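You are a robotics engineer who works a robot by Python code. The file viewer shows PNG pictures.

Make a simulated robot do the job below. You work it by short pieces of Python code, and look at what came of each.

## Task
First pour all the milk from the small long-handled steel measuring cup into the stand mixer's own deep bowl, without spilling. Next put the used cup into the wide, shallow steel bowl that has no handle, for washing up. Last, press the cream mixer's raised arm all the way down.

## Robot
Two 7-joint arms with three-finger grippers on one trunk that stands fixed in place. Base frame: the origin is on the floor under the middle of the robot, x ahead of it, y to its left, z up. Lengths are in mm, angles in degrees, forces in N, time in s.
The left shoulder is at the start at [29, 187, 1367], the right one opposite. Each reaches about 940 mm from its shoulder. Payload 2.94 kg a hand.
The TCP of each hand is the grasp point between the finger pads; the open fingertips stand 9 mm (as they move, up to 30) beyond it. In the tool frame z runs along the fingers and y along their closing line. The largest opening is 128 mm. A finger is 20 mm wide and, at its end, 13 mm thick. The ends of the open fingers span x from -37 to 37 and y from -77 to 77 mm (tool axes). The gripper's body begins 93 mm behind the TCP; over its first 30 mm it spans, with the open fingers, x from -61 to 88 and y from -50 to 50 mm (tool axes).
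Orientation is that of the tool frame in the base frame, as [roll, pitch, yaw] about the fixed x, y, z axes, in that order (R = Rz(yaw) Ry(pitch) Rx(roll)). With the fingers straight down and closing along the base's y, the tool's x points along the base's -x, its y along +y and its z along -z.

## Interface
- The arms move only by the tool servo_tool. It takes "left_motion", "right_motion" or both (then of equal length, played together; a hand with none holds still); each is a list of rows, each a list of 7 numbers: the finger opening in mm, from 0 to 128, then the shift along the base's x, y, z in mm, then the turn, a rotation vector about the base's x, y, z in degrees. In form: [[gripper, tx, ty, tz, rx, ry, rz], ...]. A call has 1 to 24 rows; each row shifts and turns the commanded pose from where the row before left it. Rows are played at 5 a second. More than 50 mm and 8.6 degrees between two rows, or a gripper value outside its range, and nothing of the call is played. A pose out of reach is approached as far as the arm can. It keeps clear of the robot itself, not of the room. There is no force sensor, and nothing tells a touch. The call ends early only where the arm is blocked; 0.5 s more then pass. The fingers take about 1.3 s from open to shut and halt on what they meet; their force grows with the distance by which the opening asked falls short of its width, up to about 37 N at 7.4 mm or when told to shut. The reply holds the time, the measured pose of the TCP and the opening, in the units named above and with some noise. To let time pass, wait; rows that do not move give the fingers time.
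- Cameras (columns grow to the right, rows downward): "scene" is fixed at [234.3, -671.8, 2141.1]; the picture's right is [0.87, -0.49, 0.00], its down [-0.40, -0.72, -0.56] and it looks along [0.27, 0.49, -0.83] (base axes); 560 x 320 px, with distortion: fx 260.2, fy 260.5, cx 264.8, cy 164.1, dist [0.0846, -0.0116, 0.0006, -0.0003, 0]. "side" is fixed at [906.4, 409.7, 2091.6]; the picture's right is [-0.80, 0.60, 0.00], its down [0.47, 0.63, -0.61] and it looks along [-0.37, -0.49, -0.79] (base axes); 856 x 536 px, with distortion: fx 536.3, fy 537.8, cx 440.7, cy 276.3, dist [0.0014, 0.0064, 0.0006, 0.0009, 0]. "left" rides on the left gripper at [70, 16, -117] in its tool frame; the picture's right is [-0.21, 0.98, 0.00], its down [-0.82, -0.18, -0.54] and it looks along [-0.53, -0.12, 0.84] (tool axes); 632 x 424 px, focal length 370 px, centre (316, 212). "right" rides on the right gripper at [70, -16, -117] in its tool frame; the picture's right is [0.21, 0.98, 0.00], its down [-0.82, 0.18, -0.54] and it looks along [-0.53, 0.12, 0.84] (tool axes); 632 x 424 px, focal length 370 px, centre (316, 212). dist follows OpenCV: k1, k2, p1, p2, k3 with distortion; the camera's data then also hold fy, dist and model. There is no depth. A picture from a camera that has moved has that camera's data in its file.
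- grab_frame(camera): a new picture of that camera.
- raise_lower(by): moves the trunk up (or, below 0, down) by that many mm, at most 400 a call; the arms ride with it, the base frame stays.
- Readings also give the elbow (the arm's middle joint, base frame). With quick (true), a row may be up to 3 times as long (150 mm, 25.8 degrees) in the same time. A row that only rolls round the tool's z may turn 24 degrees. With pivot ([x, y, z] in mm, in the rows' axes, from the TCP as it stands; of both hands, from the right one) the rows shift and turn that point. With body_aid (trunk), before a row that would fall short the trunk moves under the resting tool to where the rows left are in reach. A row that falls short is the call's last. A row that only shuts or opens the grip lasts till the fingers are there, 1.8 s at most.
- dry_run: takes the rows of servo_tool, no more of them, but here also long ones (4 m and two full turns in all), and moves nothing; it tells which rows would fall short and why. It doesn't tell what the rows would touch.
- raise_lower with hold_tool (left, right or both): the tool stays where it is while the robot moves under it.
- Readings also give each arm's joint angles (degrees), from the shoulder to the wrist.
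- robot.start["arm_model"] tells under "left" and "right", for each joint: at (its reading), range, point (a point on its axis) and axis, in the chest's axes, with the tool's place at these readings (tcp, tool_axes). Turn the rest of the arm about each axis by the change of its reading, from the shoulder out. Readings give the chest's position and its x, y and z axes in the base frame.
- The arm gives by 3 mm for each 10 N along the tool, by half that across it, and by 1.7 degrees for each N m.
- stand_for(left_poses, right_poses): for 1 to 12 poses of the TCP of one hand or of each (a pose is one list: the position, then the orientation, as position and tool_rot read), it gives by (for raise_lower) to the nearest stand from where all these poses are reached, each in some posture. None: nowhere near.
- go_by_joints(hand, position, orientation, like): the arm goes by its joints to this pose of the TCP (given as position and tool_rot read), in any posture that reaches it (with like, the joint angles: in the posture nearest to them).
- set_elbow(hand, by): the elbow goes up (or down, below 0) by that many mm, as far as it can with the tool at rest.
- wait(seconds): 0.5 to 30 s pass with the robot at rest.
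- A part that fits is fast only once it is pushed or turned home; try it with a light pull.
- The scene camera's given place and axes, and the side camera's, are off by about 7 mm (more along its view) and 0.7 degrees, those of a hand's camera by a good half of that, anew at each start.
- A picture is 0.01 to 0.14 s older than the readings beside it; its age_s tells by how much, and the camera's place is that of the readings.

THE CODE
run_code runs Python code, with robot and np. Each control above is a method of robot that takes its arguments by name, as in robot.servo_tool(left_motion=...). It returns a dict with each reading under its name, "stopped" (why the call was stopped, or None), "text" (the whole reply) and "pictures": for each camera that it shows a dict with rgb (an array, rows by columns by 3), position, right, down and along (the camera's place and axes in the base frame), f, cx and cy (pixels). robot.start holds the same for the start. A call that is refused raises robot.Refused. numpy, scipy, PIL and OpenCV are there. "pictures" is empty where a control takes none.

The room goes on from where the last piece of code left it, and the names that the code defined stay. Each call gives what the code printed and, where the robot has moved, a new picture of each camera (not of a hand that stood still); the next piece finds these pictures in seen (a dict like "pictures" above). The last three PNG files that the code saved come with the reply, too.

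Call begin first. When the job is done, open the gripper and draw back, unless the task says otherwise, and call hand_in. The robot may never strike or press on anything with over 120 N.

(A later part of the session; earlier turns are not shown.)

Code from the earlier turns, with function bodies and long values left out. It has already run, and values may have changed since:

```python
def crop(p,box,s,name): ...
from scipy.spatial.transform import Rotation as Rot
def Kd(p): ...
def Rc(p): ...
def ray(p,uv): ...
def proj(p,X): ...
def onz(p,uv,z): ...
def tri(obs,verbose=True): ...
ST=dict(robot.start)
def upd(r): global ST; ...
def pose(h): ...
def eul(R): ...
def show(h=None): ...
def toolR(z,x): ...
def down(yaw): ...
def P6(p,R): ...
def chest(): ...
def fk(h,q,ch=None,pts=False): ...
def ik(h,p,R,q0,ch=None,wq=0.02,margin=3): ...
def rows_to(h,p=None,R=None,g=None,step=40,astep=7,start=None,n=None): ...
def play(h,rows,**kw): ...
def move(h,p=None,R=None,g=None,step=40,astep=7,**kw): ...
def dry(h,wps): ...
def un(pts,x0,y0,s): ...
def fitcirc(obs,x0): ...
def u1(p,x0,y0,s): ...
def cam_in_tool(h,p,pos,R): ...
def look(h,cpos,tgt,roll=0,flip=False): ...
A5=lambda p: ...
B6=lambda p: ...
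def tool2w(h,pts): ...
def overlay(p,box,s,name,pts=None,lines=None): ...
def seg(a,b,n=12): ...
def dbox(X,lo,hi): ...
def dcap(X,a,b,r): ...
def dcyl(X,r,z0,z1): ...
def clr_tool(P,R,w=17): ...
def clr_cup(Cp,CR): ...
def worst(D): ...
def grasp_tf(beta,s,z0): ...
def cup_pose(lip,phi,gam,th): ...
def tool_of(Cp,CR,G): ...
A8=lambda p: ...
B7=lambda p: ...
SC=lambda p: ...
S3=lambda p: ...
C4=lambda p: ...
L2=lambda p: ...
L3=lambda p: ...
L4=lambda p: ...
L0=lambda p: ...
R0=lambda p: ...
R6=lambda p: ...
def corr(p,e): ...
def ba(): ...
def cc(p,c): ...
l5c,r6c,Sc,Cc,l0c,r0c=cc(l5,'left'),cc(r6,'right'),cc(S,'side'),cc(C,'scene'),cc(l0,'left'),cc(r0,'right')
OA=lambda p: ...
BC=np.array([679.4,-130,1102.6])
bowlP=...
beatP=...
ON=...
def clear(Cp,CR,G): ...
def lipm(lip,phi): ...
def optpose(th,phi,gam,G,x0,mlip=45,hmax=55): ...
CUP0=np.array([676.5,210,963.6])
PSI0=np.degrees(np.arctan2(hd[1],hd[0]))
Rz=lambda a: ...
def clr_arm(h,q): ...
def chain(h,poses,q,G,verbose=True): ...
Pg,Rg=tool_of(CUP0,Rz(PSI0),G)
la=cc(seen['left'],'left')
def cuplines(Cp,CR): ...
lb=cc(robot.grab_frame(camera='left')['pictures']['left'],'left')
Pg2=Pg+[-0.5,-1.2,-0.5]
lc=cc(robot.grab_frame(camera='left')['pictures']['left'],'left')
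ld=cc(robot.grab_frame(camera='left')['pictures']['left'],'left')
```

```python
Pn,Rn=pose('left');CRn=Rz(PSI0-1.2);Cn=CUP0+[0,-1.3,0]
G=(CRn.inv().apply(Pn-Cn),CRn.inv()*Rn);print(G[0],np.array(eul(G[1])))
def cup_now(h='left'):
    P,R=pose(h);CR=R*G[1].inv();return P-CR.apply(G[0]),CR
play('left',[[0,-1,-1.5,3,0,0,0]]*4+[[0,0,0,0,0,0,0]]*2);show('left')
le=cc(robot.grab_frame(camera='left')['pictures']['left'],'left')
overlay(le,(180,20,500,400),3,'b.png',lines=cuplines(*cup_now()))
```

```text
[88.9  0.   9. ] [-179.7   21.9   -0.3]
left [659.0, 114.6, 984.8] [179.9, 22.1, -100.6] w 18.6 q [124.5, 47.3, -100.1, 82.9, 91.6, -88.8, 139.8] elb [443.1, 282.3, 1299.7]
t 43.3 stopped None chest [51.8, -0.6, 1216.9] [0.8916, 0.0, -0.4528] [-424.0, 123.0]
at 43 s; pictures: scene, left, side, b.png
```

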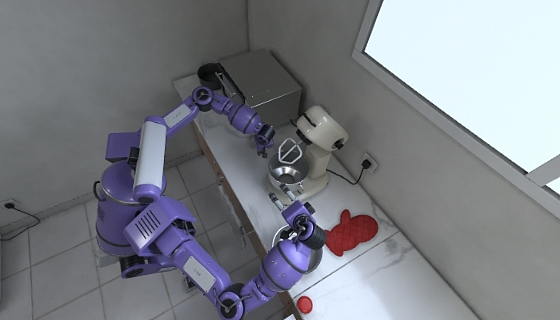

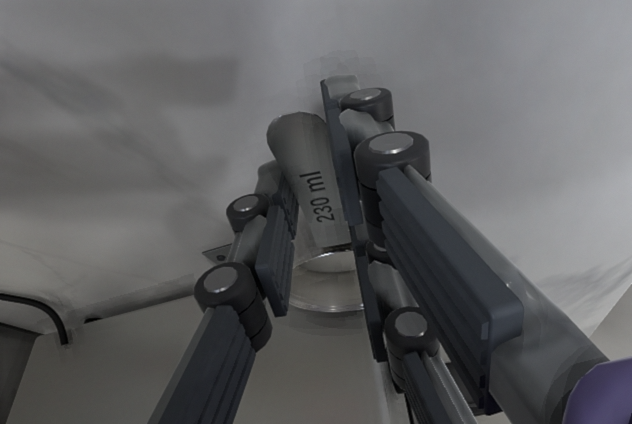

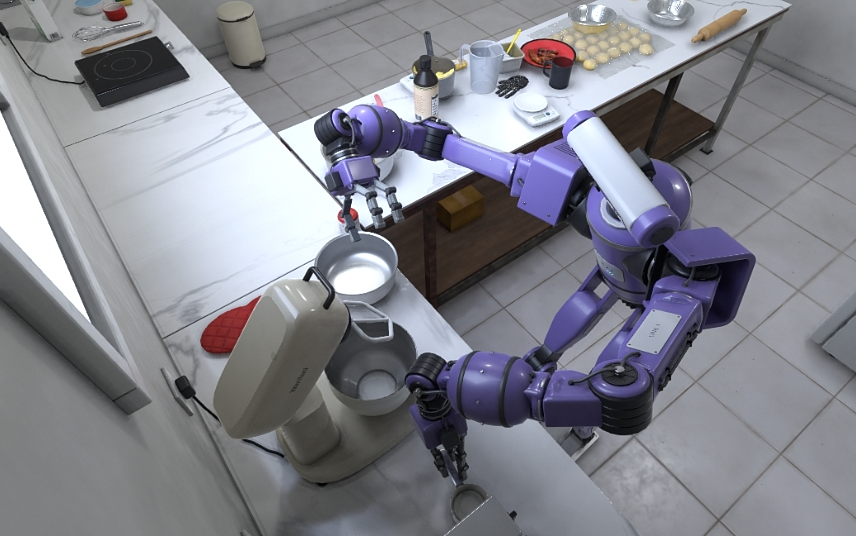

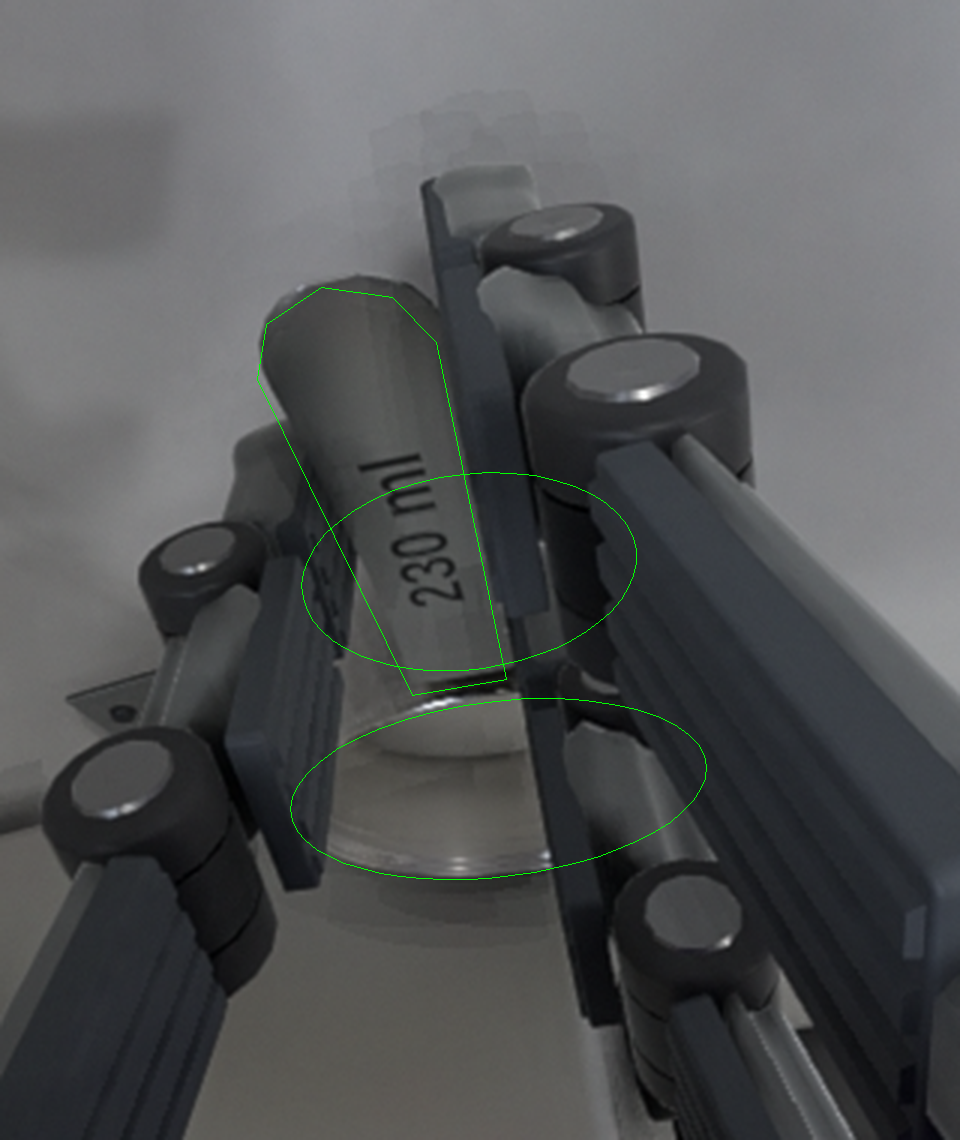

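```python
def ease(n):
    v=np.minimum(1,np.minimum(np.arange(1,n+1),np.arange(n,0,-1))/5.);return np.cumsum(v)/v.sum()
def interp(a,b,n):
    rv=(b[1]*a[1].inv()).as_rotvec();return [(a[0]+(np.array(b[0],float)-a[0])*t,Rot.from_rotvec(rv*t)*a[1]) for t in ease(n)]
def rows_of(h,tp,g):
    s=pose(h);rows=[]
    for P,R in tp:
        rows.append([float(g)]+(P-s[0]).tolist()+np.degrees((R*s[1].inv()).as_rotvec()).tolist());s=(P,R)
    return rows
def check(cps,h='left'):
    q=ST[h+'_joint angles'];w=[];wa=[];me=0
    for Cp,CR in cps:
        w.append(worst(clear(Cp,CR,G)));q,ep,er=ik(h,*tool_of(Cp,CR,G),q);wa.append(worst(clr_arm(h,q)));me=max(me,ep)
    print('clear min',min(w),'end',w[-1],'arm',min(wa),'ikerr',round(me,1),'q',q);return min(w)[0],min(wa)[0]
def carry(cps,h='left',g=0):
    r=play(h,rows_of(h,[tool_of(*c,G) for c in cps],g));show(h);Cp,CR=cup_now(h);print('cup',Cp,np.array(eul(CR)));return r
cps=interp(cup_now(),(np.array([570,185,1010.]),Rz(-108)),20);check(cps)
carry(cps)
```

```text
clear min (7.9, 'cup', 'oven') end (71.9, 'body', 'bowl') arm (42.9, 'wr', 'beater') ikerr 0.0 q [129.9  55.8 -98.4 111.2  92.5 -90.5 151.9]
left [540.3, 99.3, 1018.1] [-179.6, 21.8, -108.2] w 18.6 q [129.9, 55.7, -98.3, 111.3, 92.5, -90.4, 152.3] elb [420.8, 322.0, 1341.6]
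t 47.8 stopped None chest [51.6, -0.4, 1217.2] [0.8918, 0.0, -0.4523] [-424.0, 123.0]
cup [ 567.7  183.8 1008.9] [   0.1   -0.1 -108. ]
at 48 s; pictures: scene, left, side
```

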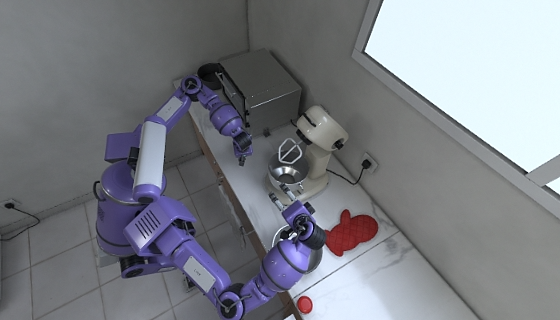

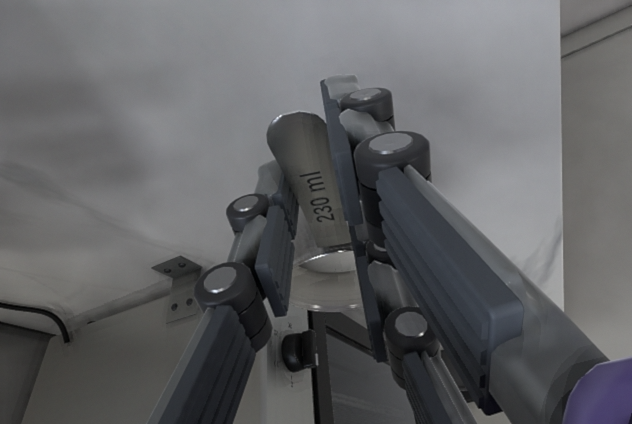

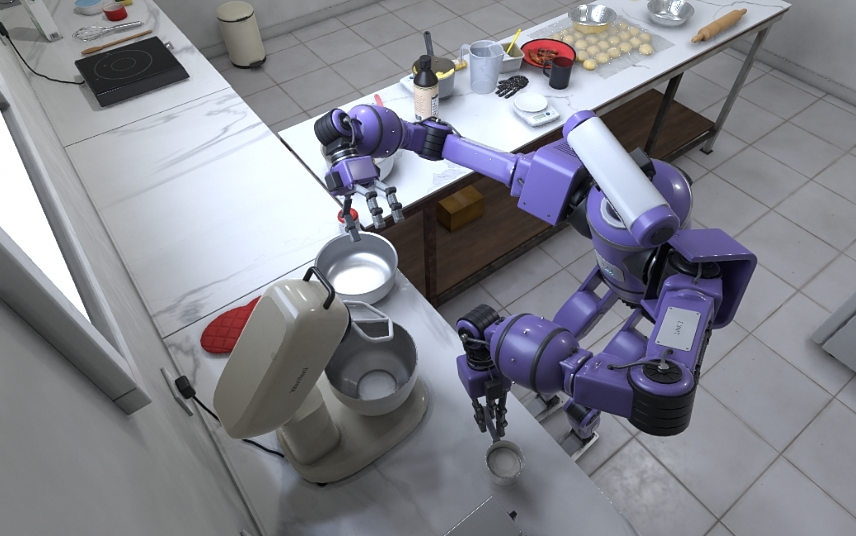

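```python
cps=interp(cup_now(),(np.array([620,120,1080.]),Rz(-175)),24);check(cps)
carry(cps)
cps=interp(cup_now(),(np.array([650,60,1150.]),Rz(125)),24);check(cps)
carry(cps)
```

```text
clear min (74.0, 'body', 'bowl') end (100.0, 'cup', 'oven') arm (108.1, 'wr', 'beater') ikerr 0.0 q [133.5  75.6 -92.4 128.4  86.  -76.7  87.2]
left [531.4, 112.1, 1088.7] [-179.7, 22.1, -175.0] w 18.6 q [133.5, 75.4, -92.4, 128.3, 85.8, -77.0, 87.6] elb [343.6, 425.0, 1366.5]
t 53.0 stopped None chest [51.6, -0.5, 1216.7] [0.8916, 0.0, -0.4529] [-424.0, 123.0]
cup [ 619.9  120.3 1080. ] [   0.     0.2 -174.7]
clear min (54.3, 'cup', 'bowl') end (54.3, 'cup', 'bowl') arm (184.6, 'wr', 'oven') ikerr 0.0 q [128.8  81.4 -84.  105.4 111.7 -71.5  -3.4]
left [598.6, 133.3, 1158.4] [-179.7, 21.8, 125.0] w 18.6 q [129.7, 81.4, -85.0, 105.2, 112.0, -71.3, -3.4] elb [320.1, 453.7, 1352.4]
t 58.1 stopped None chest [51.8, -0.5, 1215.4] [0.8914, 0.0, -0.4532] [-424.0, 123.0]
cup [ 649.9   60.8 1149.2] [ -0.   -0.1 125.3]
at 58 s; pictures: scene, left, side
```

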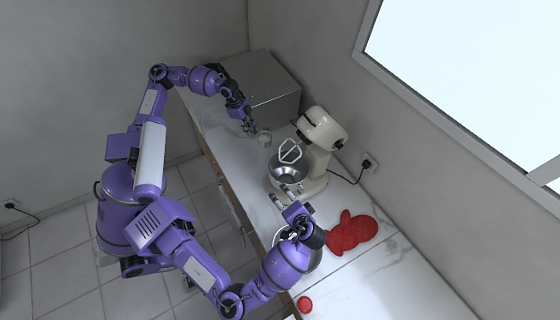

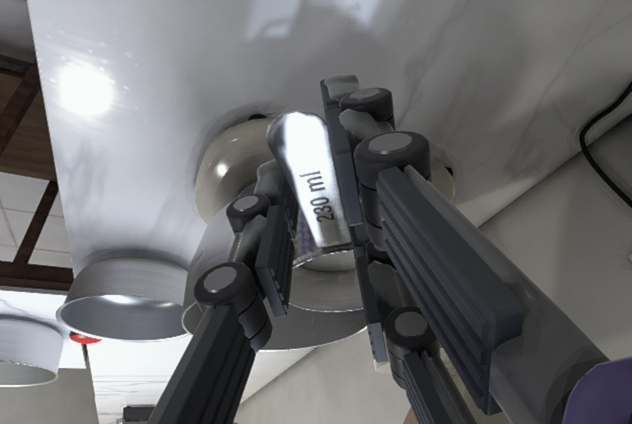

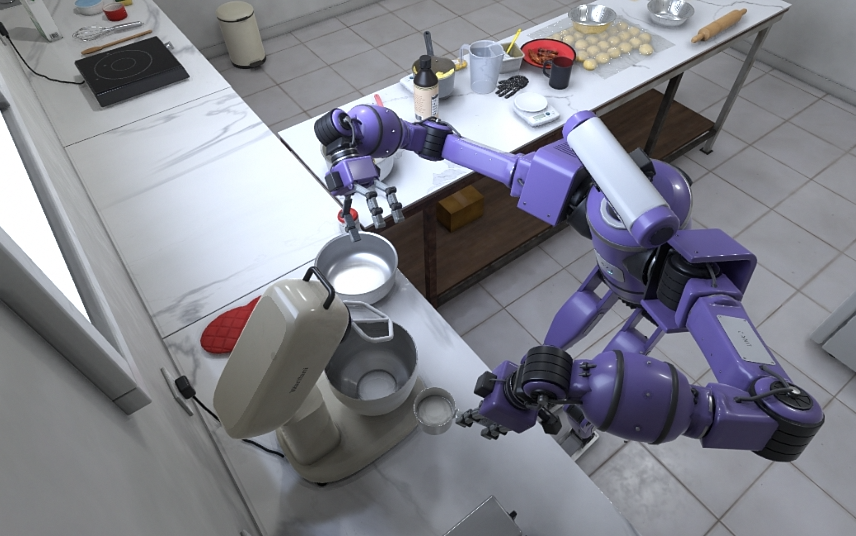

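```python
POUR=[(0,(-15,30,74)),(10,(-10,28,66)),(25,(-5,25,56)),(40,(6,26,50)),(50,(13,28,47)),(65,(19,31,41)),(80,(24,34,34)),(95,(27,36,27)),(110,(28,37,22)),(118,(29,38,20))]
TH=np.array([p[0] for p in POUR]);LP=np.array([p[1] for p in POUR],float)
def pourpose(th):
    l=np.array([np.interp(th,TH,LP[:,i]) for i in range(3)]);return cup_pose(BC+l,180,-100,th)
for th in TH:
    D=clear(*pourpose(th),G);print(th,{k:(round(float(v.min())),ON[v.argmin()]) for k,v in D.items()})
cps=interp(cup_now(),(np.array([700,10,1180.]),Rz(80)),20);check(cps)
carry(cps)
rv=cc(robot.grab_frame(camera='right')['pictures']['right'],'right')
overlay(rv,(180,40,500,380),3,'b.png',pts=np.vstack([bowlP[:90],beatP]),lines=cuplines(*cup_now()))
```

```text
0 {'cup': (29, 'bowl'), 'handle': (59, 'beater'), 'fing': (45, 'beater'), 'link': (41, 'head'), 'body': (21, 'head'), 'cam': (132, 'head'), 'wrist': (59, 'head')}
10 {'cup': (27, 'bowl'), 'handle': (63, 'beater'), 'fing': (44, 'beater'), 'link': (42, 'head'), 'body': (20, 'head'), 'cam': (131, 'head'), 'wrist': (57, 'head')}
25 {'cup': (28, 'bowl'), 'handle': (64, 'beater'), 'fing': (38, 'beater'), 'link': (38, 'beater'), 'body': (30, 'head'), 'cam': (130, 'head'), 'wrist': (65, 'head')}
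40 {'cup': (27, 'bowl'), 'handle': (66, 'beater'), 'fing': (34, 'beater'), 'link': (35, 'beater'), 'body': (51, 'head'), 'cam': (134, 'head'), 'wrist': (86, 'head')}
50 {'cup': (26, 'bowl'), 'handle': (63, 'beater'), 'fing': (34, 'beater'), 'link': (35, 'beater'), 'body': (58, 'beater'), 'cam': (140, 'head'), 'wrist': (100, 'beater')}
65 {'cup': (26, 'bowl'), 'handle': (59, 'beater'), 'fing': (34, 'beater'), 'link': (39, 'beater'), 'body': (58, 'beater'), 'cam': (146, 'beater'), 'wrist': (100, 'beater')}
80 {'cup': (27, 'bowl'), 'handle': (56, 'beater'), 'fing': (36, 'beater'), 'link': (42, 'beater'), 'body': (63, 'beater'), 'cam': (142, 'oven'), 'wrist': (106, 'beater')}
95 {'cup': (32, 'bowl'), 'handle': (55, 'beater'), 'fing': (37, 'beater'), 'link': (39, 'bowl'), 'body': (49, 'bowl'), 'cam': (139, 'oven'), 'wrist': (104, 'bowl')}
110 {'cup': (29, 'beater'), 'handle': (53, 'beater'), 'fing': (28, 'bowl'), 'link': (24, 'bowl'), 'body': (42, 'bowl'), 'cam': (138, 'bowl'), 'wrist': (90, 'bowl')}
118 {'cup': (27, 'beater'), 'handle': (54, 'bowl'), 'fing': (21, 'bowl'), 'link': (22, 'bowl'), 'body': (39, 'bowl'), 'cam': (134, 'bowl'), 'wrist': (87, 'bowl')}
clear min (22.2, 'cup', 'bowl') end (24.7, 'cup', 'bowl') arm (141.5, 'bulb', 'oven') ikerr 0.0 q [127.4  52.8 -79.7  51.3 122.2 -95.5 -69.4]
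left [716.5, 98.4, 1188.9] [-179.9, 22.0, 79.6] w 18.6 q [126.5, 52.4, -77.9, 50.9, 120.8, -95.9, -69.4] elb [429.2, 310.6, 1326.4]
t 62.5 stopped None chest [50.7, 0.8, 1216.7] [0.8922, 0.0, -0.4517] [-424.0, 123.0]
cup [ 701.    10.9 1180.1] [-0.2  0.1 80. ]
at 62 s; pictures: scene, left, side, b.png
```

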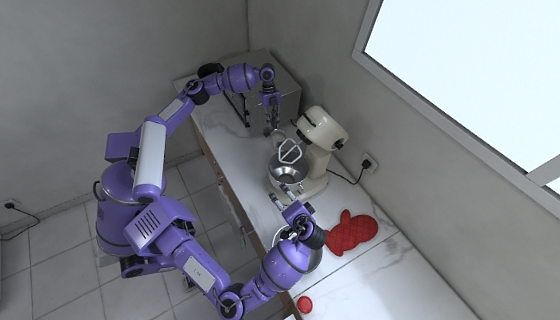

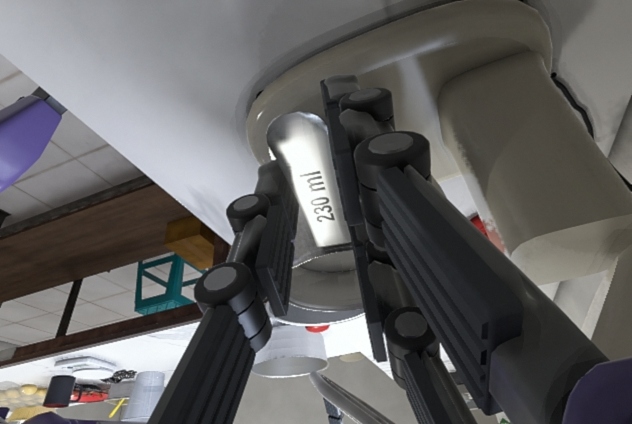

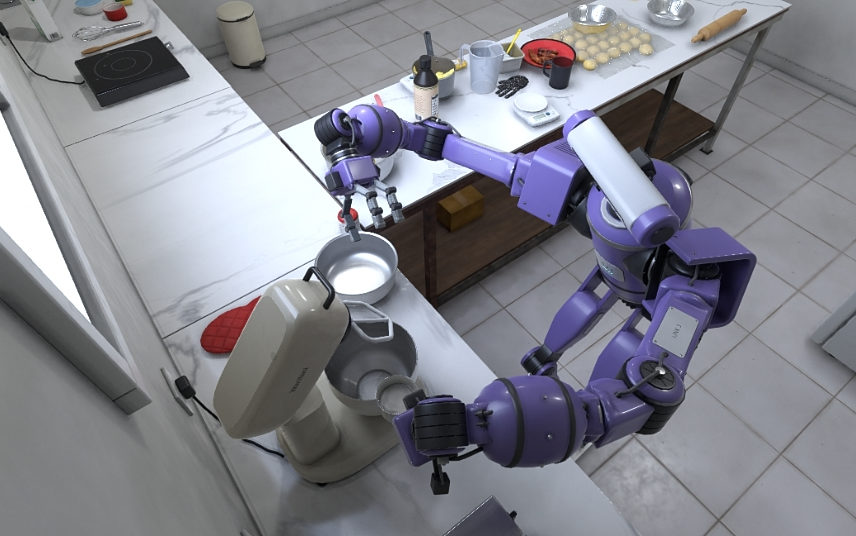

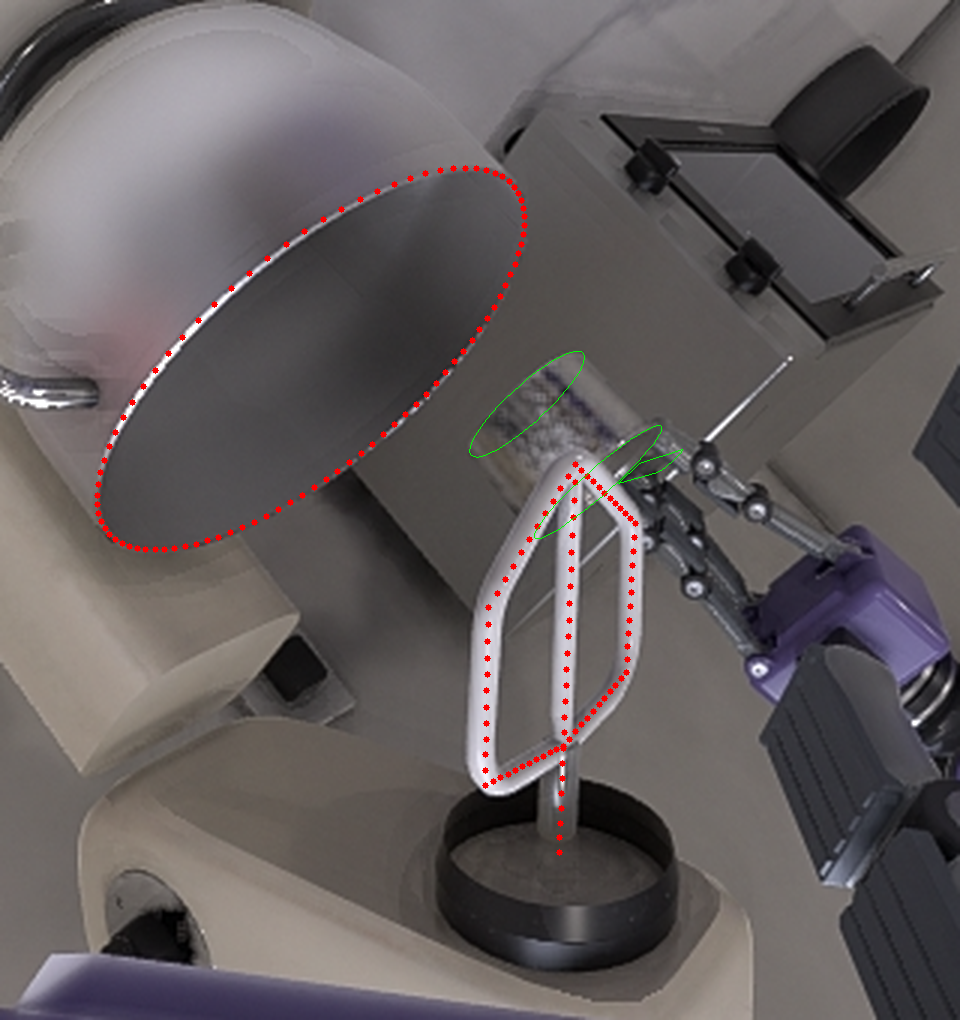

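```python
tri([(l5c,A5((828,885))),(Sc,SC((425,474)))]);tri([(l5c,A5((875,752))),(Sc,SC((368,566)))])
p,R=look('right',(410,-330,1270),(690,-120,1130),roll=40);print(p,worst(clr_tool(p,R,128)),ik('right',p,R,ST['right_joint angles']))
move('right',p,R)
cps=interp(cup_now(),pourpose(0),16);check(cps)
carry(cps)
def peek(name='b.png',box=(170,60,490,340),s=3.5,ov=True):
    rv=cc(robot.grab_frame(camera='right')['pictures']['right'],'right')
    overlay(rv,box,s,name,lines=cuplines(*cup_now()) if ov else None);return rv
rv0=peek()
```

```text
[ 824.1  -66.6 1305.2] res [[-0.2, 0.0], [0.0, 0.1]]
[ 859.8  -68.7 1261.1] res [[-0.4, 0.1], [0.1, 0.2]]
[ 512.  -251.9 1217.7] (96.2, 'fing', 'beater') (array([  41.8,   90.5,   17.3,  110.1,  -57.1,   78.7, -138.9]), np.float64(0.004366407291018309), np.float64(0.0017212302316126687))
right [512.4, -250.9, 1217.8] [136.8, 15.2, 171.1] w 128.2 q [41.7, 93.9, 18.3, 109.7, -54.6, 77.6, -139.1] elb [184.0, -546.5, 1223.9]
t 63.5 stopped None chest [53.7, 1.0, 1205.2] [0.8839, -0.0001, -0.4676] [-418.0, 129.0]
clear min (21.1, 'body', 'head') end (21.1, 'body', 'head') arm (84.6, 'wr', 'head') ikerr 0.0 q [131.4  40.7 -79.5  44.7 121.7 -93.7 -63.4]
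left [718.3, -14.1, 1185.4] [-179.8, 22.2, 79.8] w 18.6 q [133.0, 40.9, -82.0, 44.6, 124.0, -93.2, -63.7] elb [444.7, 228.0, 1325.6]
t 67.1 stopped None chest [55.0, -0.2, 1199.9] [0.8812, -0.0001, -0.4727] [-413.0, 134.0]
cup [ 703.1 -101.7 1176.9] [-0.1  0.3 80.1]
at 67 s; pictures: scene, right, left, side, b.png
```

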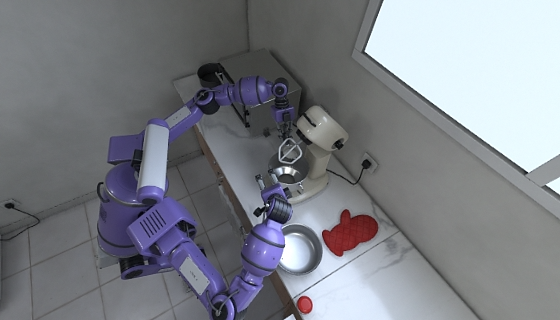

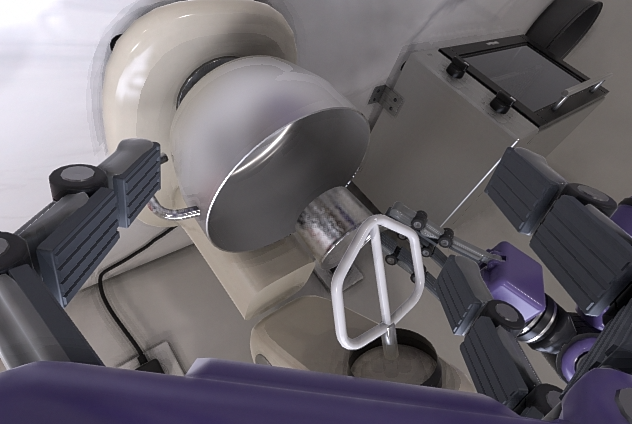

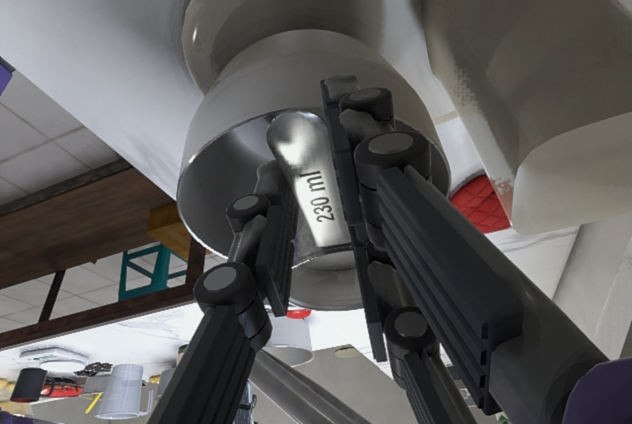

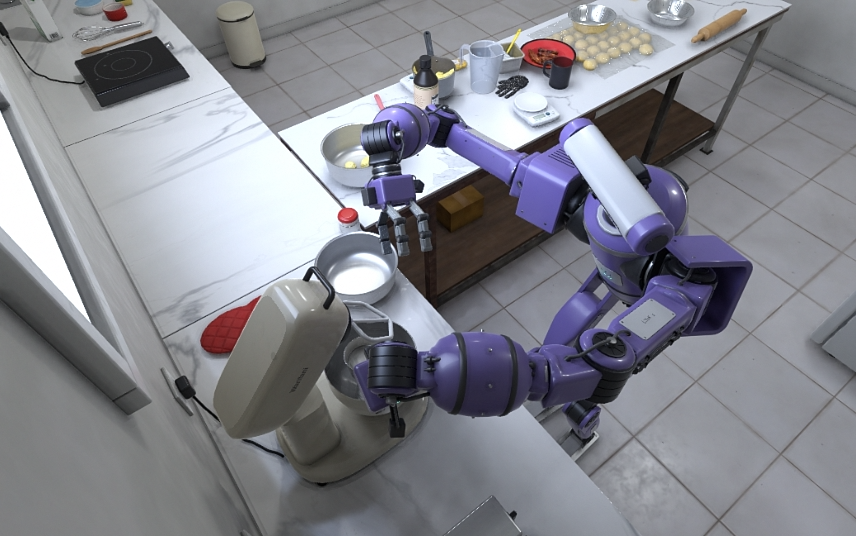

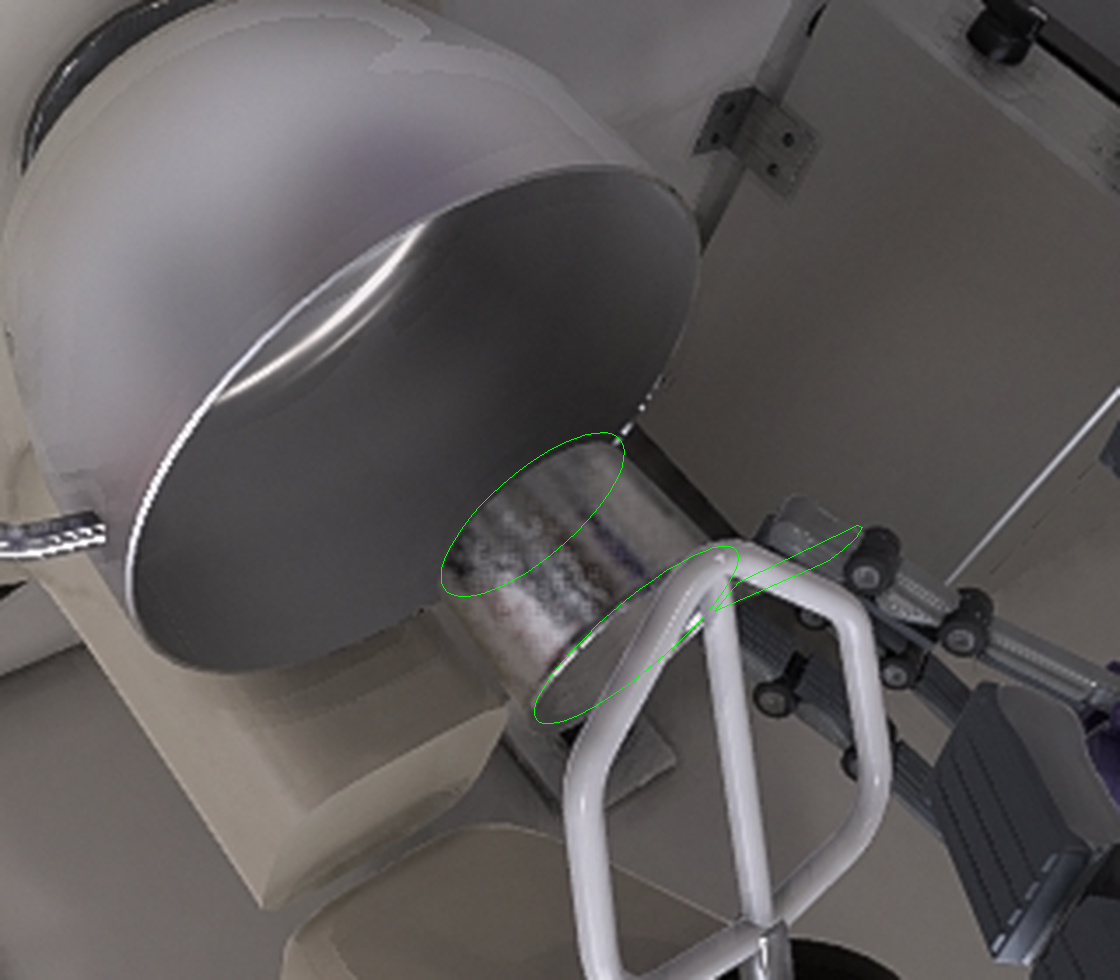

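```python
dry('left',[tool_of(*pourpose(t),G) for t in range(5,119,6)])
carry([pourpose(t) for t in np.linspace(0,24,13)[1:]])
rv1=peek()
```

```text
every row is in reach
left [720.6, -18.0, 1189.2] [155.9, 15.8, 71.6] w 18.6 q [134.8, 54.9, -84.3, 77.0, 109.1, -68.6, -52.9] elb [420.1, 314.1, 1346.1]
t 69.7 stopped None chest [54.3, 0.1, 1199.4] [0.8807, -0.0001, -0.4736] [-409.0, 138.0]
cup [ 710.  -105.5 1174.6] [-23.5  -4.1  80.7]
at 70 s; pictures: scene, left, side, b.png
```

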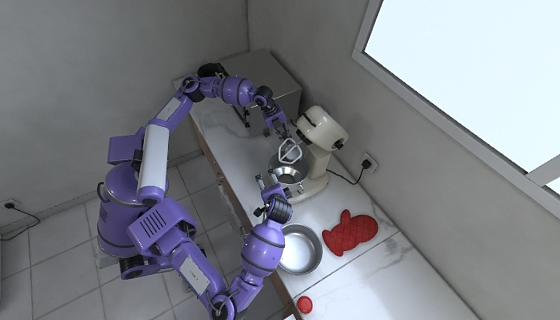

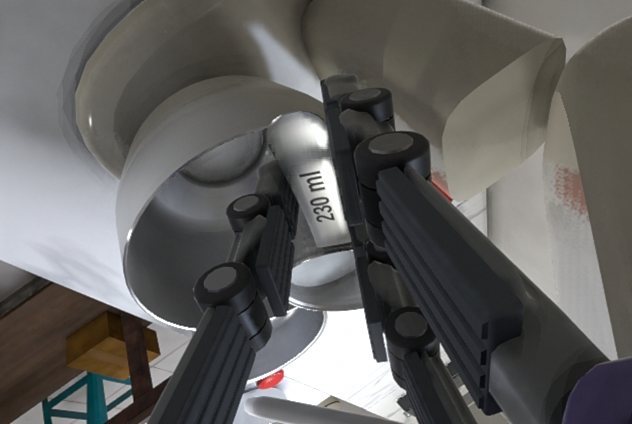

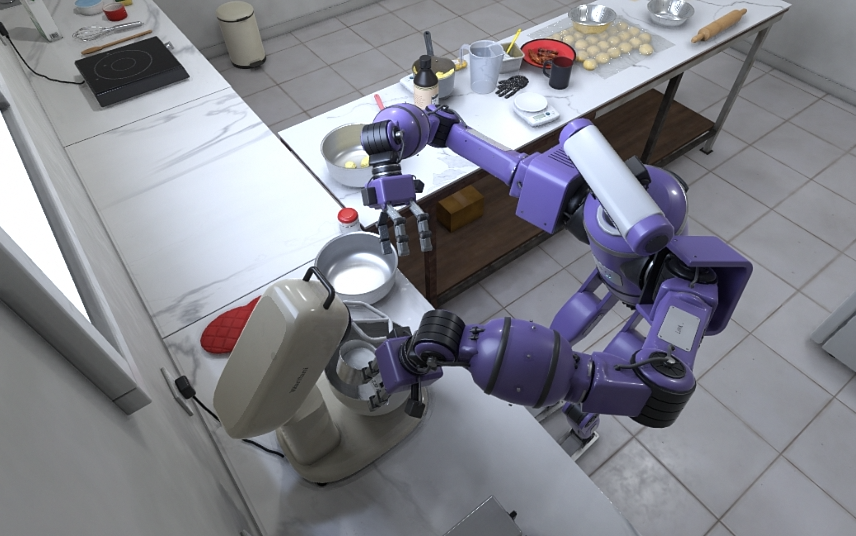

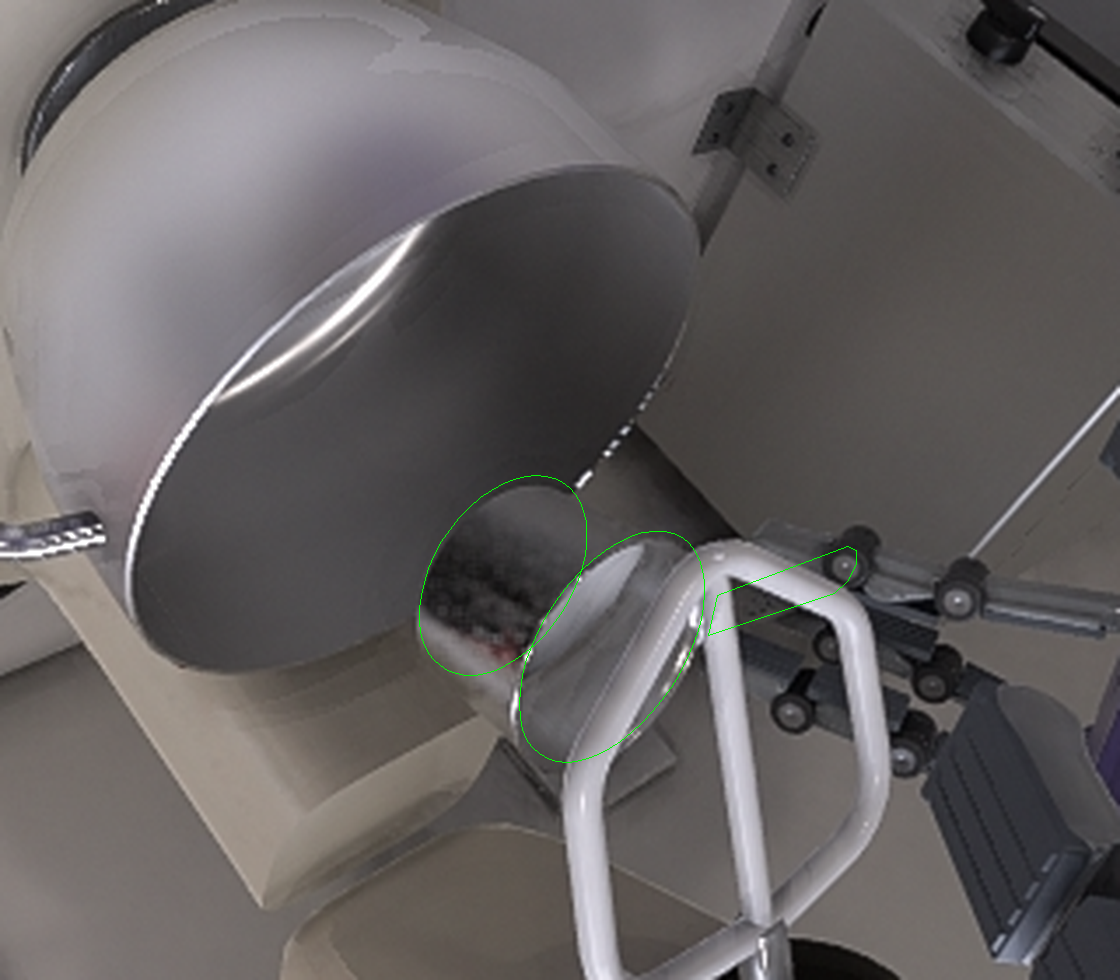

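```python
carry([pourpose(t) for t in np.linspace(24,55,23)[1:]])
rv2=peek(ov=False)
crop(robot.grab_frame(camera='side')['pictures']['side'],(290,280,490,460),5,'c.png')
```

```text
left [717.9, -13.3, 1199.1] [126.4, 4.4, 66.4] w 18.5 q [135.4, 65.5, -89.5, 105.4, 68.1, -49.2, -26.2] elb [387.9, 369.3, 1349.5]
t 75.4 stopped None chest [54.5, -0.1, 1199.3] [0.8806, 0.0, -0.4739] [-409.0, 138.0]
cup [ 716.6 -100.8 1181.2] [-54.6  -8.3  84.3]
at 76 s; pictures: scene, left, side, b.png, c.png
```

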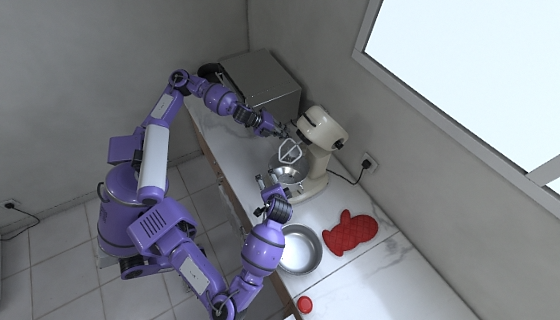

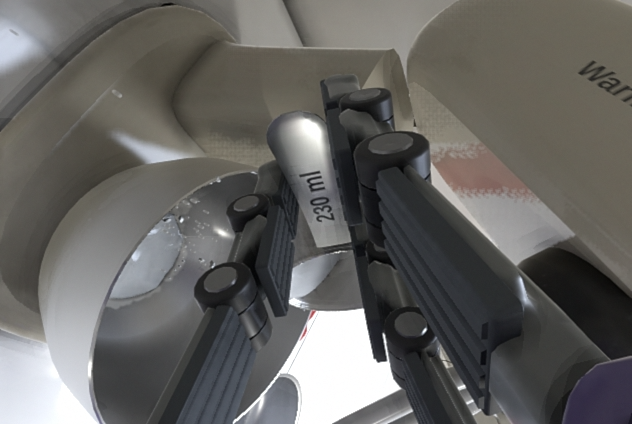

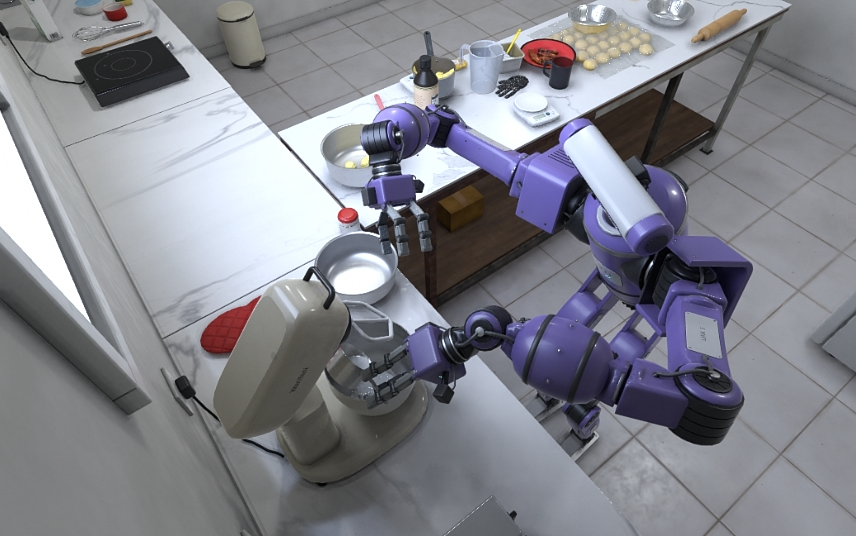

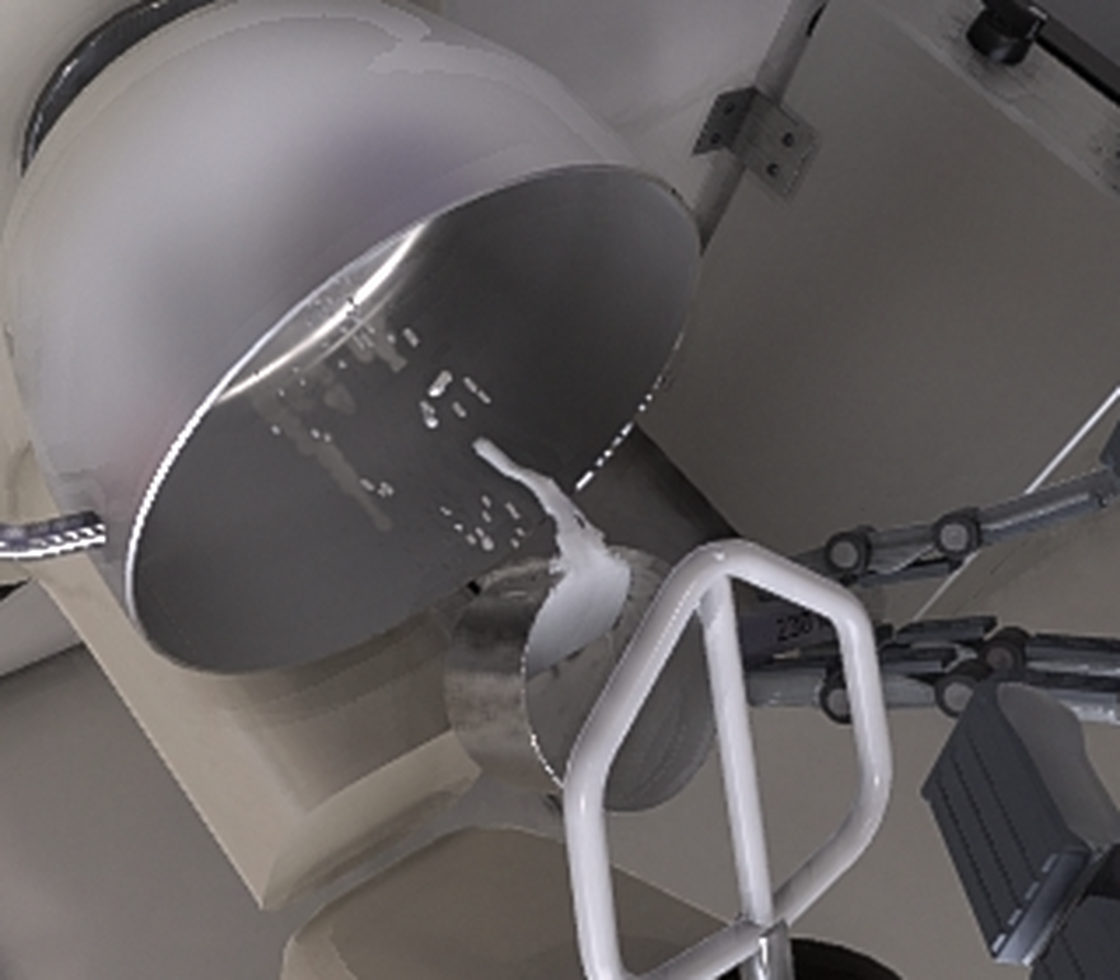

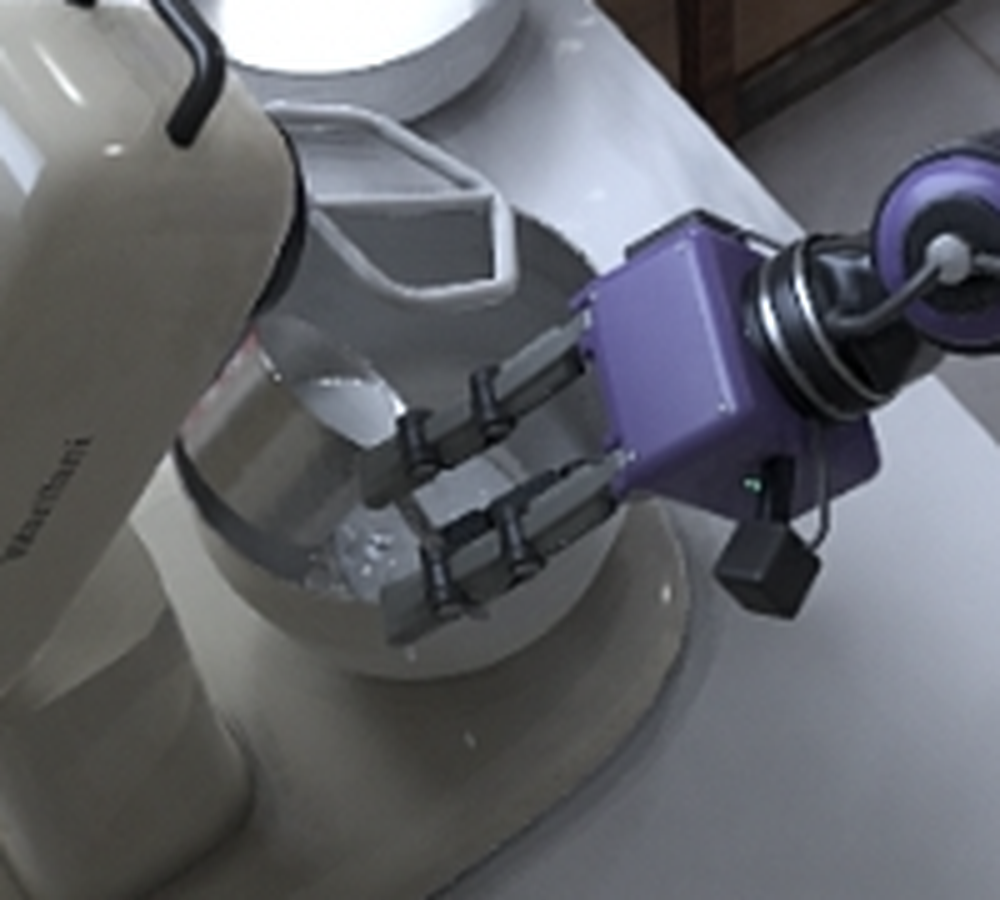

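```python
POUR=[(0,(-15,30,74)),(10,(-10,28,66)),(25,(-10,25,54)),(40,(-8,22,43)),(55,(-6,20,34)),(65,(-3,20,28)),(80,(4,22,21)),(95,(14,26,19)),(110,(25,32,21)),(118,(29,36,21))]
TH=np.array([p[0] for p in POUR]);LP=np.array([p[1] for p in POUR],float)
for th in TH[4:]:
    D=clear(*pourpose(th),G);print(th,{k:(round(float(v.min())),ON[v.argmin()]) for k,v in D.items()})
crop(robot.grab_frame(camera='left')['pictures']['left'],(0,0,320,424),3,'a.png')
crop(robot.grab_frame(camera='side')['pictures']['side'],(290,280,490,460),5,'c.png')
```

```text
55 {'cup': (31, 'bowl'), 'handle': (55, 'beater'), 'fing': (24, 'beater'), 'link': (28, 'beater'), 'body': (58, 'beater'), 'cam': (134, 'beater'), 'wrist': (97, 'beater')}
65 {'cup': (31, 'bowl'), 'handle': (53, 'beater'), 'fing': (22, 'beater'), 'link': (30, 'beater'), 'body': (61, 'beater'), 'cam': (136, 'beater'), 'wrist': (99, 'beater')}
80 {'cup': (31, 'bowl'), 'handle': (51, 'beater'), 'fing': (23, 'beater'), 'link': (32, 'beater'), 'body': (66, 'bowl'), 'cam': (139, 'beater'), 'wrist': (110, 'beater')}
95 {'cup': (32, 'bowl'), 'handle': (50, 'beater'), 'fing': (29, 'beater'), 'link': (30, 'bowl'), 'body': (48, 'bowl'), 'cam': (140, 'bowl'), 'wrist': (100, 'bowl')}
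110 {'cup': (29, 'beater'), 'handle': (51, 'beater'), 'fing': (26, 'bowl'), 'link': (21, 'bowl'), 'body': (40, 'bowl'), 'cam': (134, 'bowl'), 'wrist': (88, 'bowl')}
118 {'cup': (27, 'beater'), 'handle': (53, 'beater'), 'fing': (20, 'bowl'), 'link': (21, 'bowl'), 'body': (38, 'bowl'), 'cam': (132, 'bowl'), 'wrist': (85, 'bowl')}
at 79 s; pictures: a.png, c.png
```

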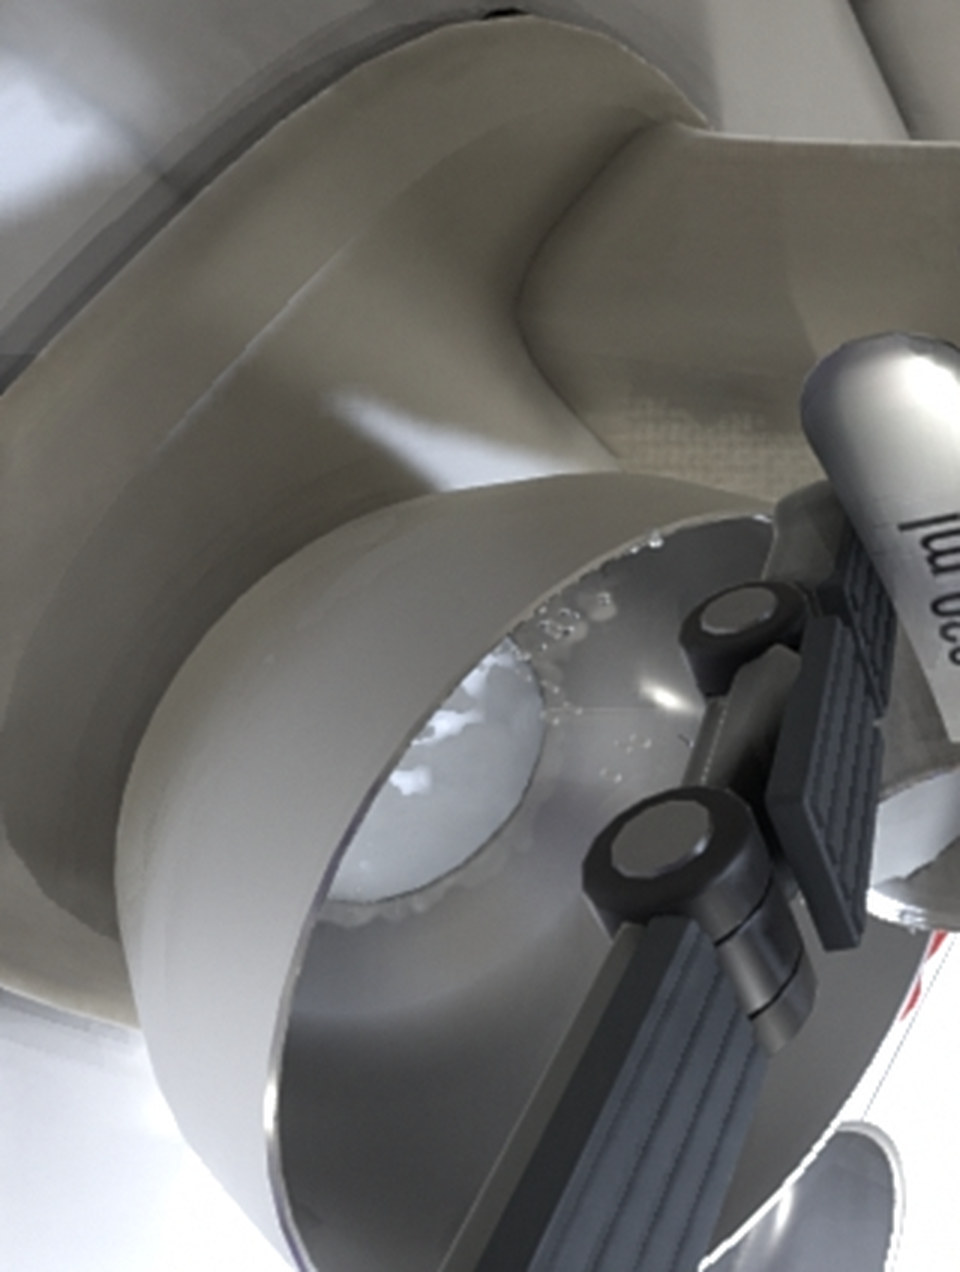

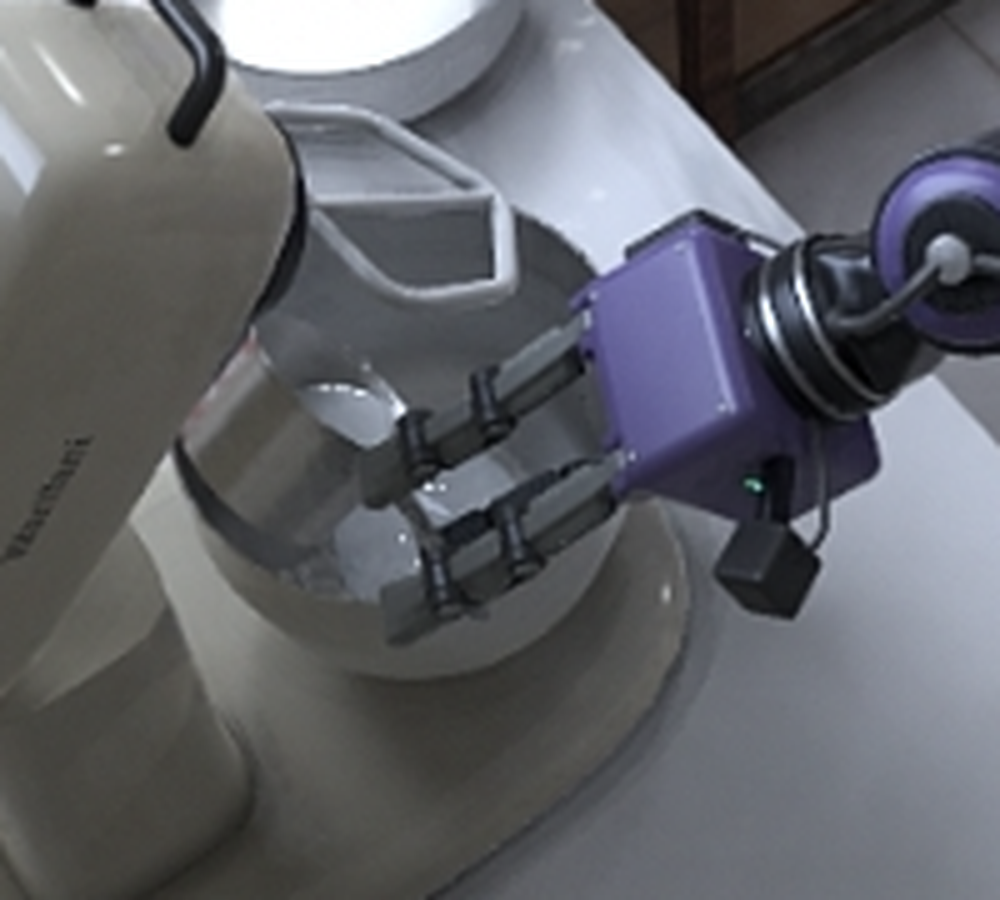

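```python
POUR=[(0,(-15,30,74)),(10,(-10,28,66)),(25,(-10,25,54)),(40,(-8,22,40)),(55,(-5,17,20)),(65,(-2,17,14)),(80,(3,18,11)),(95,(12,22,13)),(110,(23,29,18)),(118,(28,34,19))]
TH=np.array([p[0] for p in POUR]);LP=np.array([p[1] for p in POUR],float)
for th in TH[4:]:
    D=clear(*pourpose(th),G);print(th,{k:(round(float(v.min())),ON[v.argmin()]) for k,v in D.items()})
cps=interp(cup_now(),pourpose(54),8)+[pourpose(t) for t in np.linspace(54,85,17)[1:]]
m=check(cps)
if m[0]>14:
    carry(cps)
    rv3=peek(ov=False)
    crop(robot.grab_frame(camera='side')['pictures']['side'],(290,280,490,460),5,'c.png')
```

```text
55 {'cup': (24, 'bowl'), 'handle': (53, 'bowl'), 'fing': (25, 'beater'), 'link': (23, 'beater'), 'body': (48, 'beater'), 'cam': (129, 'beater'), 'wrist': (88, 'beater')}
65 {'cup': (24, 'bowl'), 'handle': (51, 'bowl'), 'fing': (24, 'beater'), 'link': (23, 'beater'), 'body': (52, 'beater'), 'cam': (130, 'beater'), 'wrist': (93, 'beater')}
80 {'cup': (27, 'bowl'), 'handle': (52, 'bowl'), 'fing': (25, 'beater'), 'link': (28, 'beater'), 'body': (59, 'bowl'), 'cam': (133, 'beater'), 'wrist': (108, 'beater')}
95 {'cup': (30, 'bowl'), 'handle': (53, 'beater'), 'fing': (30, 'beater'), 'link': (23, 'bowl'), 'body': (46, 'bowl'), 'cam': (134, 'bowl'), 'wrist': (96, 'bowl')}
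110 {'cup': (30, 'beater'), 'handle': (51, 'beater'), 'fing': (22, 'bowl'), 'link': (17, 'bowl'), 'body': (39, 'bowl'), 'cam': (131, 'bowl'), 'wrist': (87, 'bowl')}
118 {'cup': (27, 'beater'), 'handle': (53, 'beater'), 'fing': (18, 'bowl'), 'link': (19, 'bowl'), 'body': (37, 'bowl'), 'cam': (130, 'bowl'), 'wrist': (85, 'bowl')}
clear min (23.2, 'link', 'beater') end (26.6, 'fing', 'beater') arm (147.3, 'wr', 'beater') ikerr 0.0 q [120.1  65.3 -88.  124.8   8.5 -61.9   2.2]
left [681.0, -22.5, 1170.1] [98.6, -7.5, 67.1] w 18.5 q [122.4, 65.6, -89.7, 125.1, 8.6, -62.0, 3.5] elb [403.7, 386.2, 1280.5]
t 85.6 stopped None chest [56.4, 1.5, 1194.2] [0.8773, 0.0, -0.4799] [-409.0, 138.0]
cup [ 688.7 -110.1 1154.3] [-85.1  -9.8  89.1]
at 86 s; pictures: scene, left, side, b.png, c.png
```

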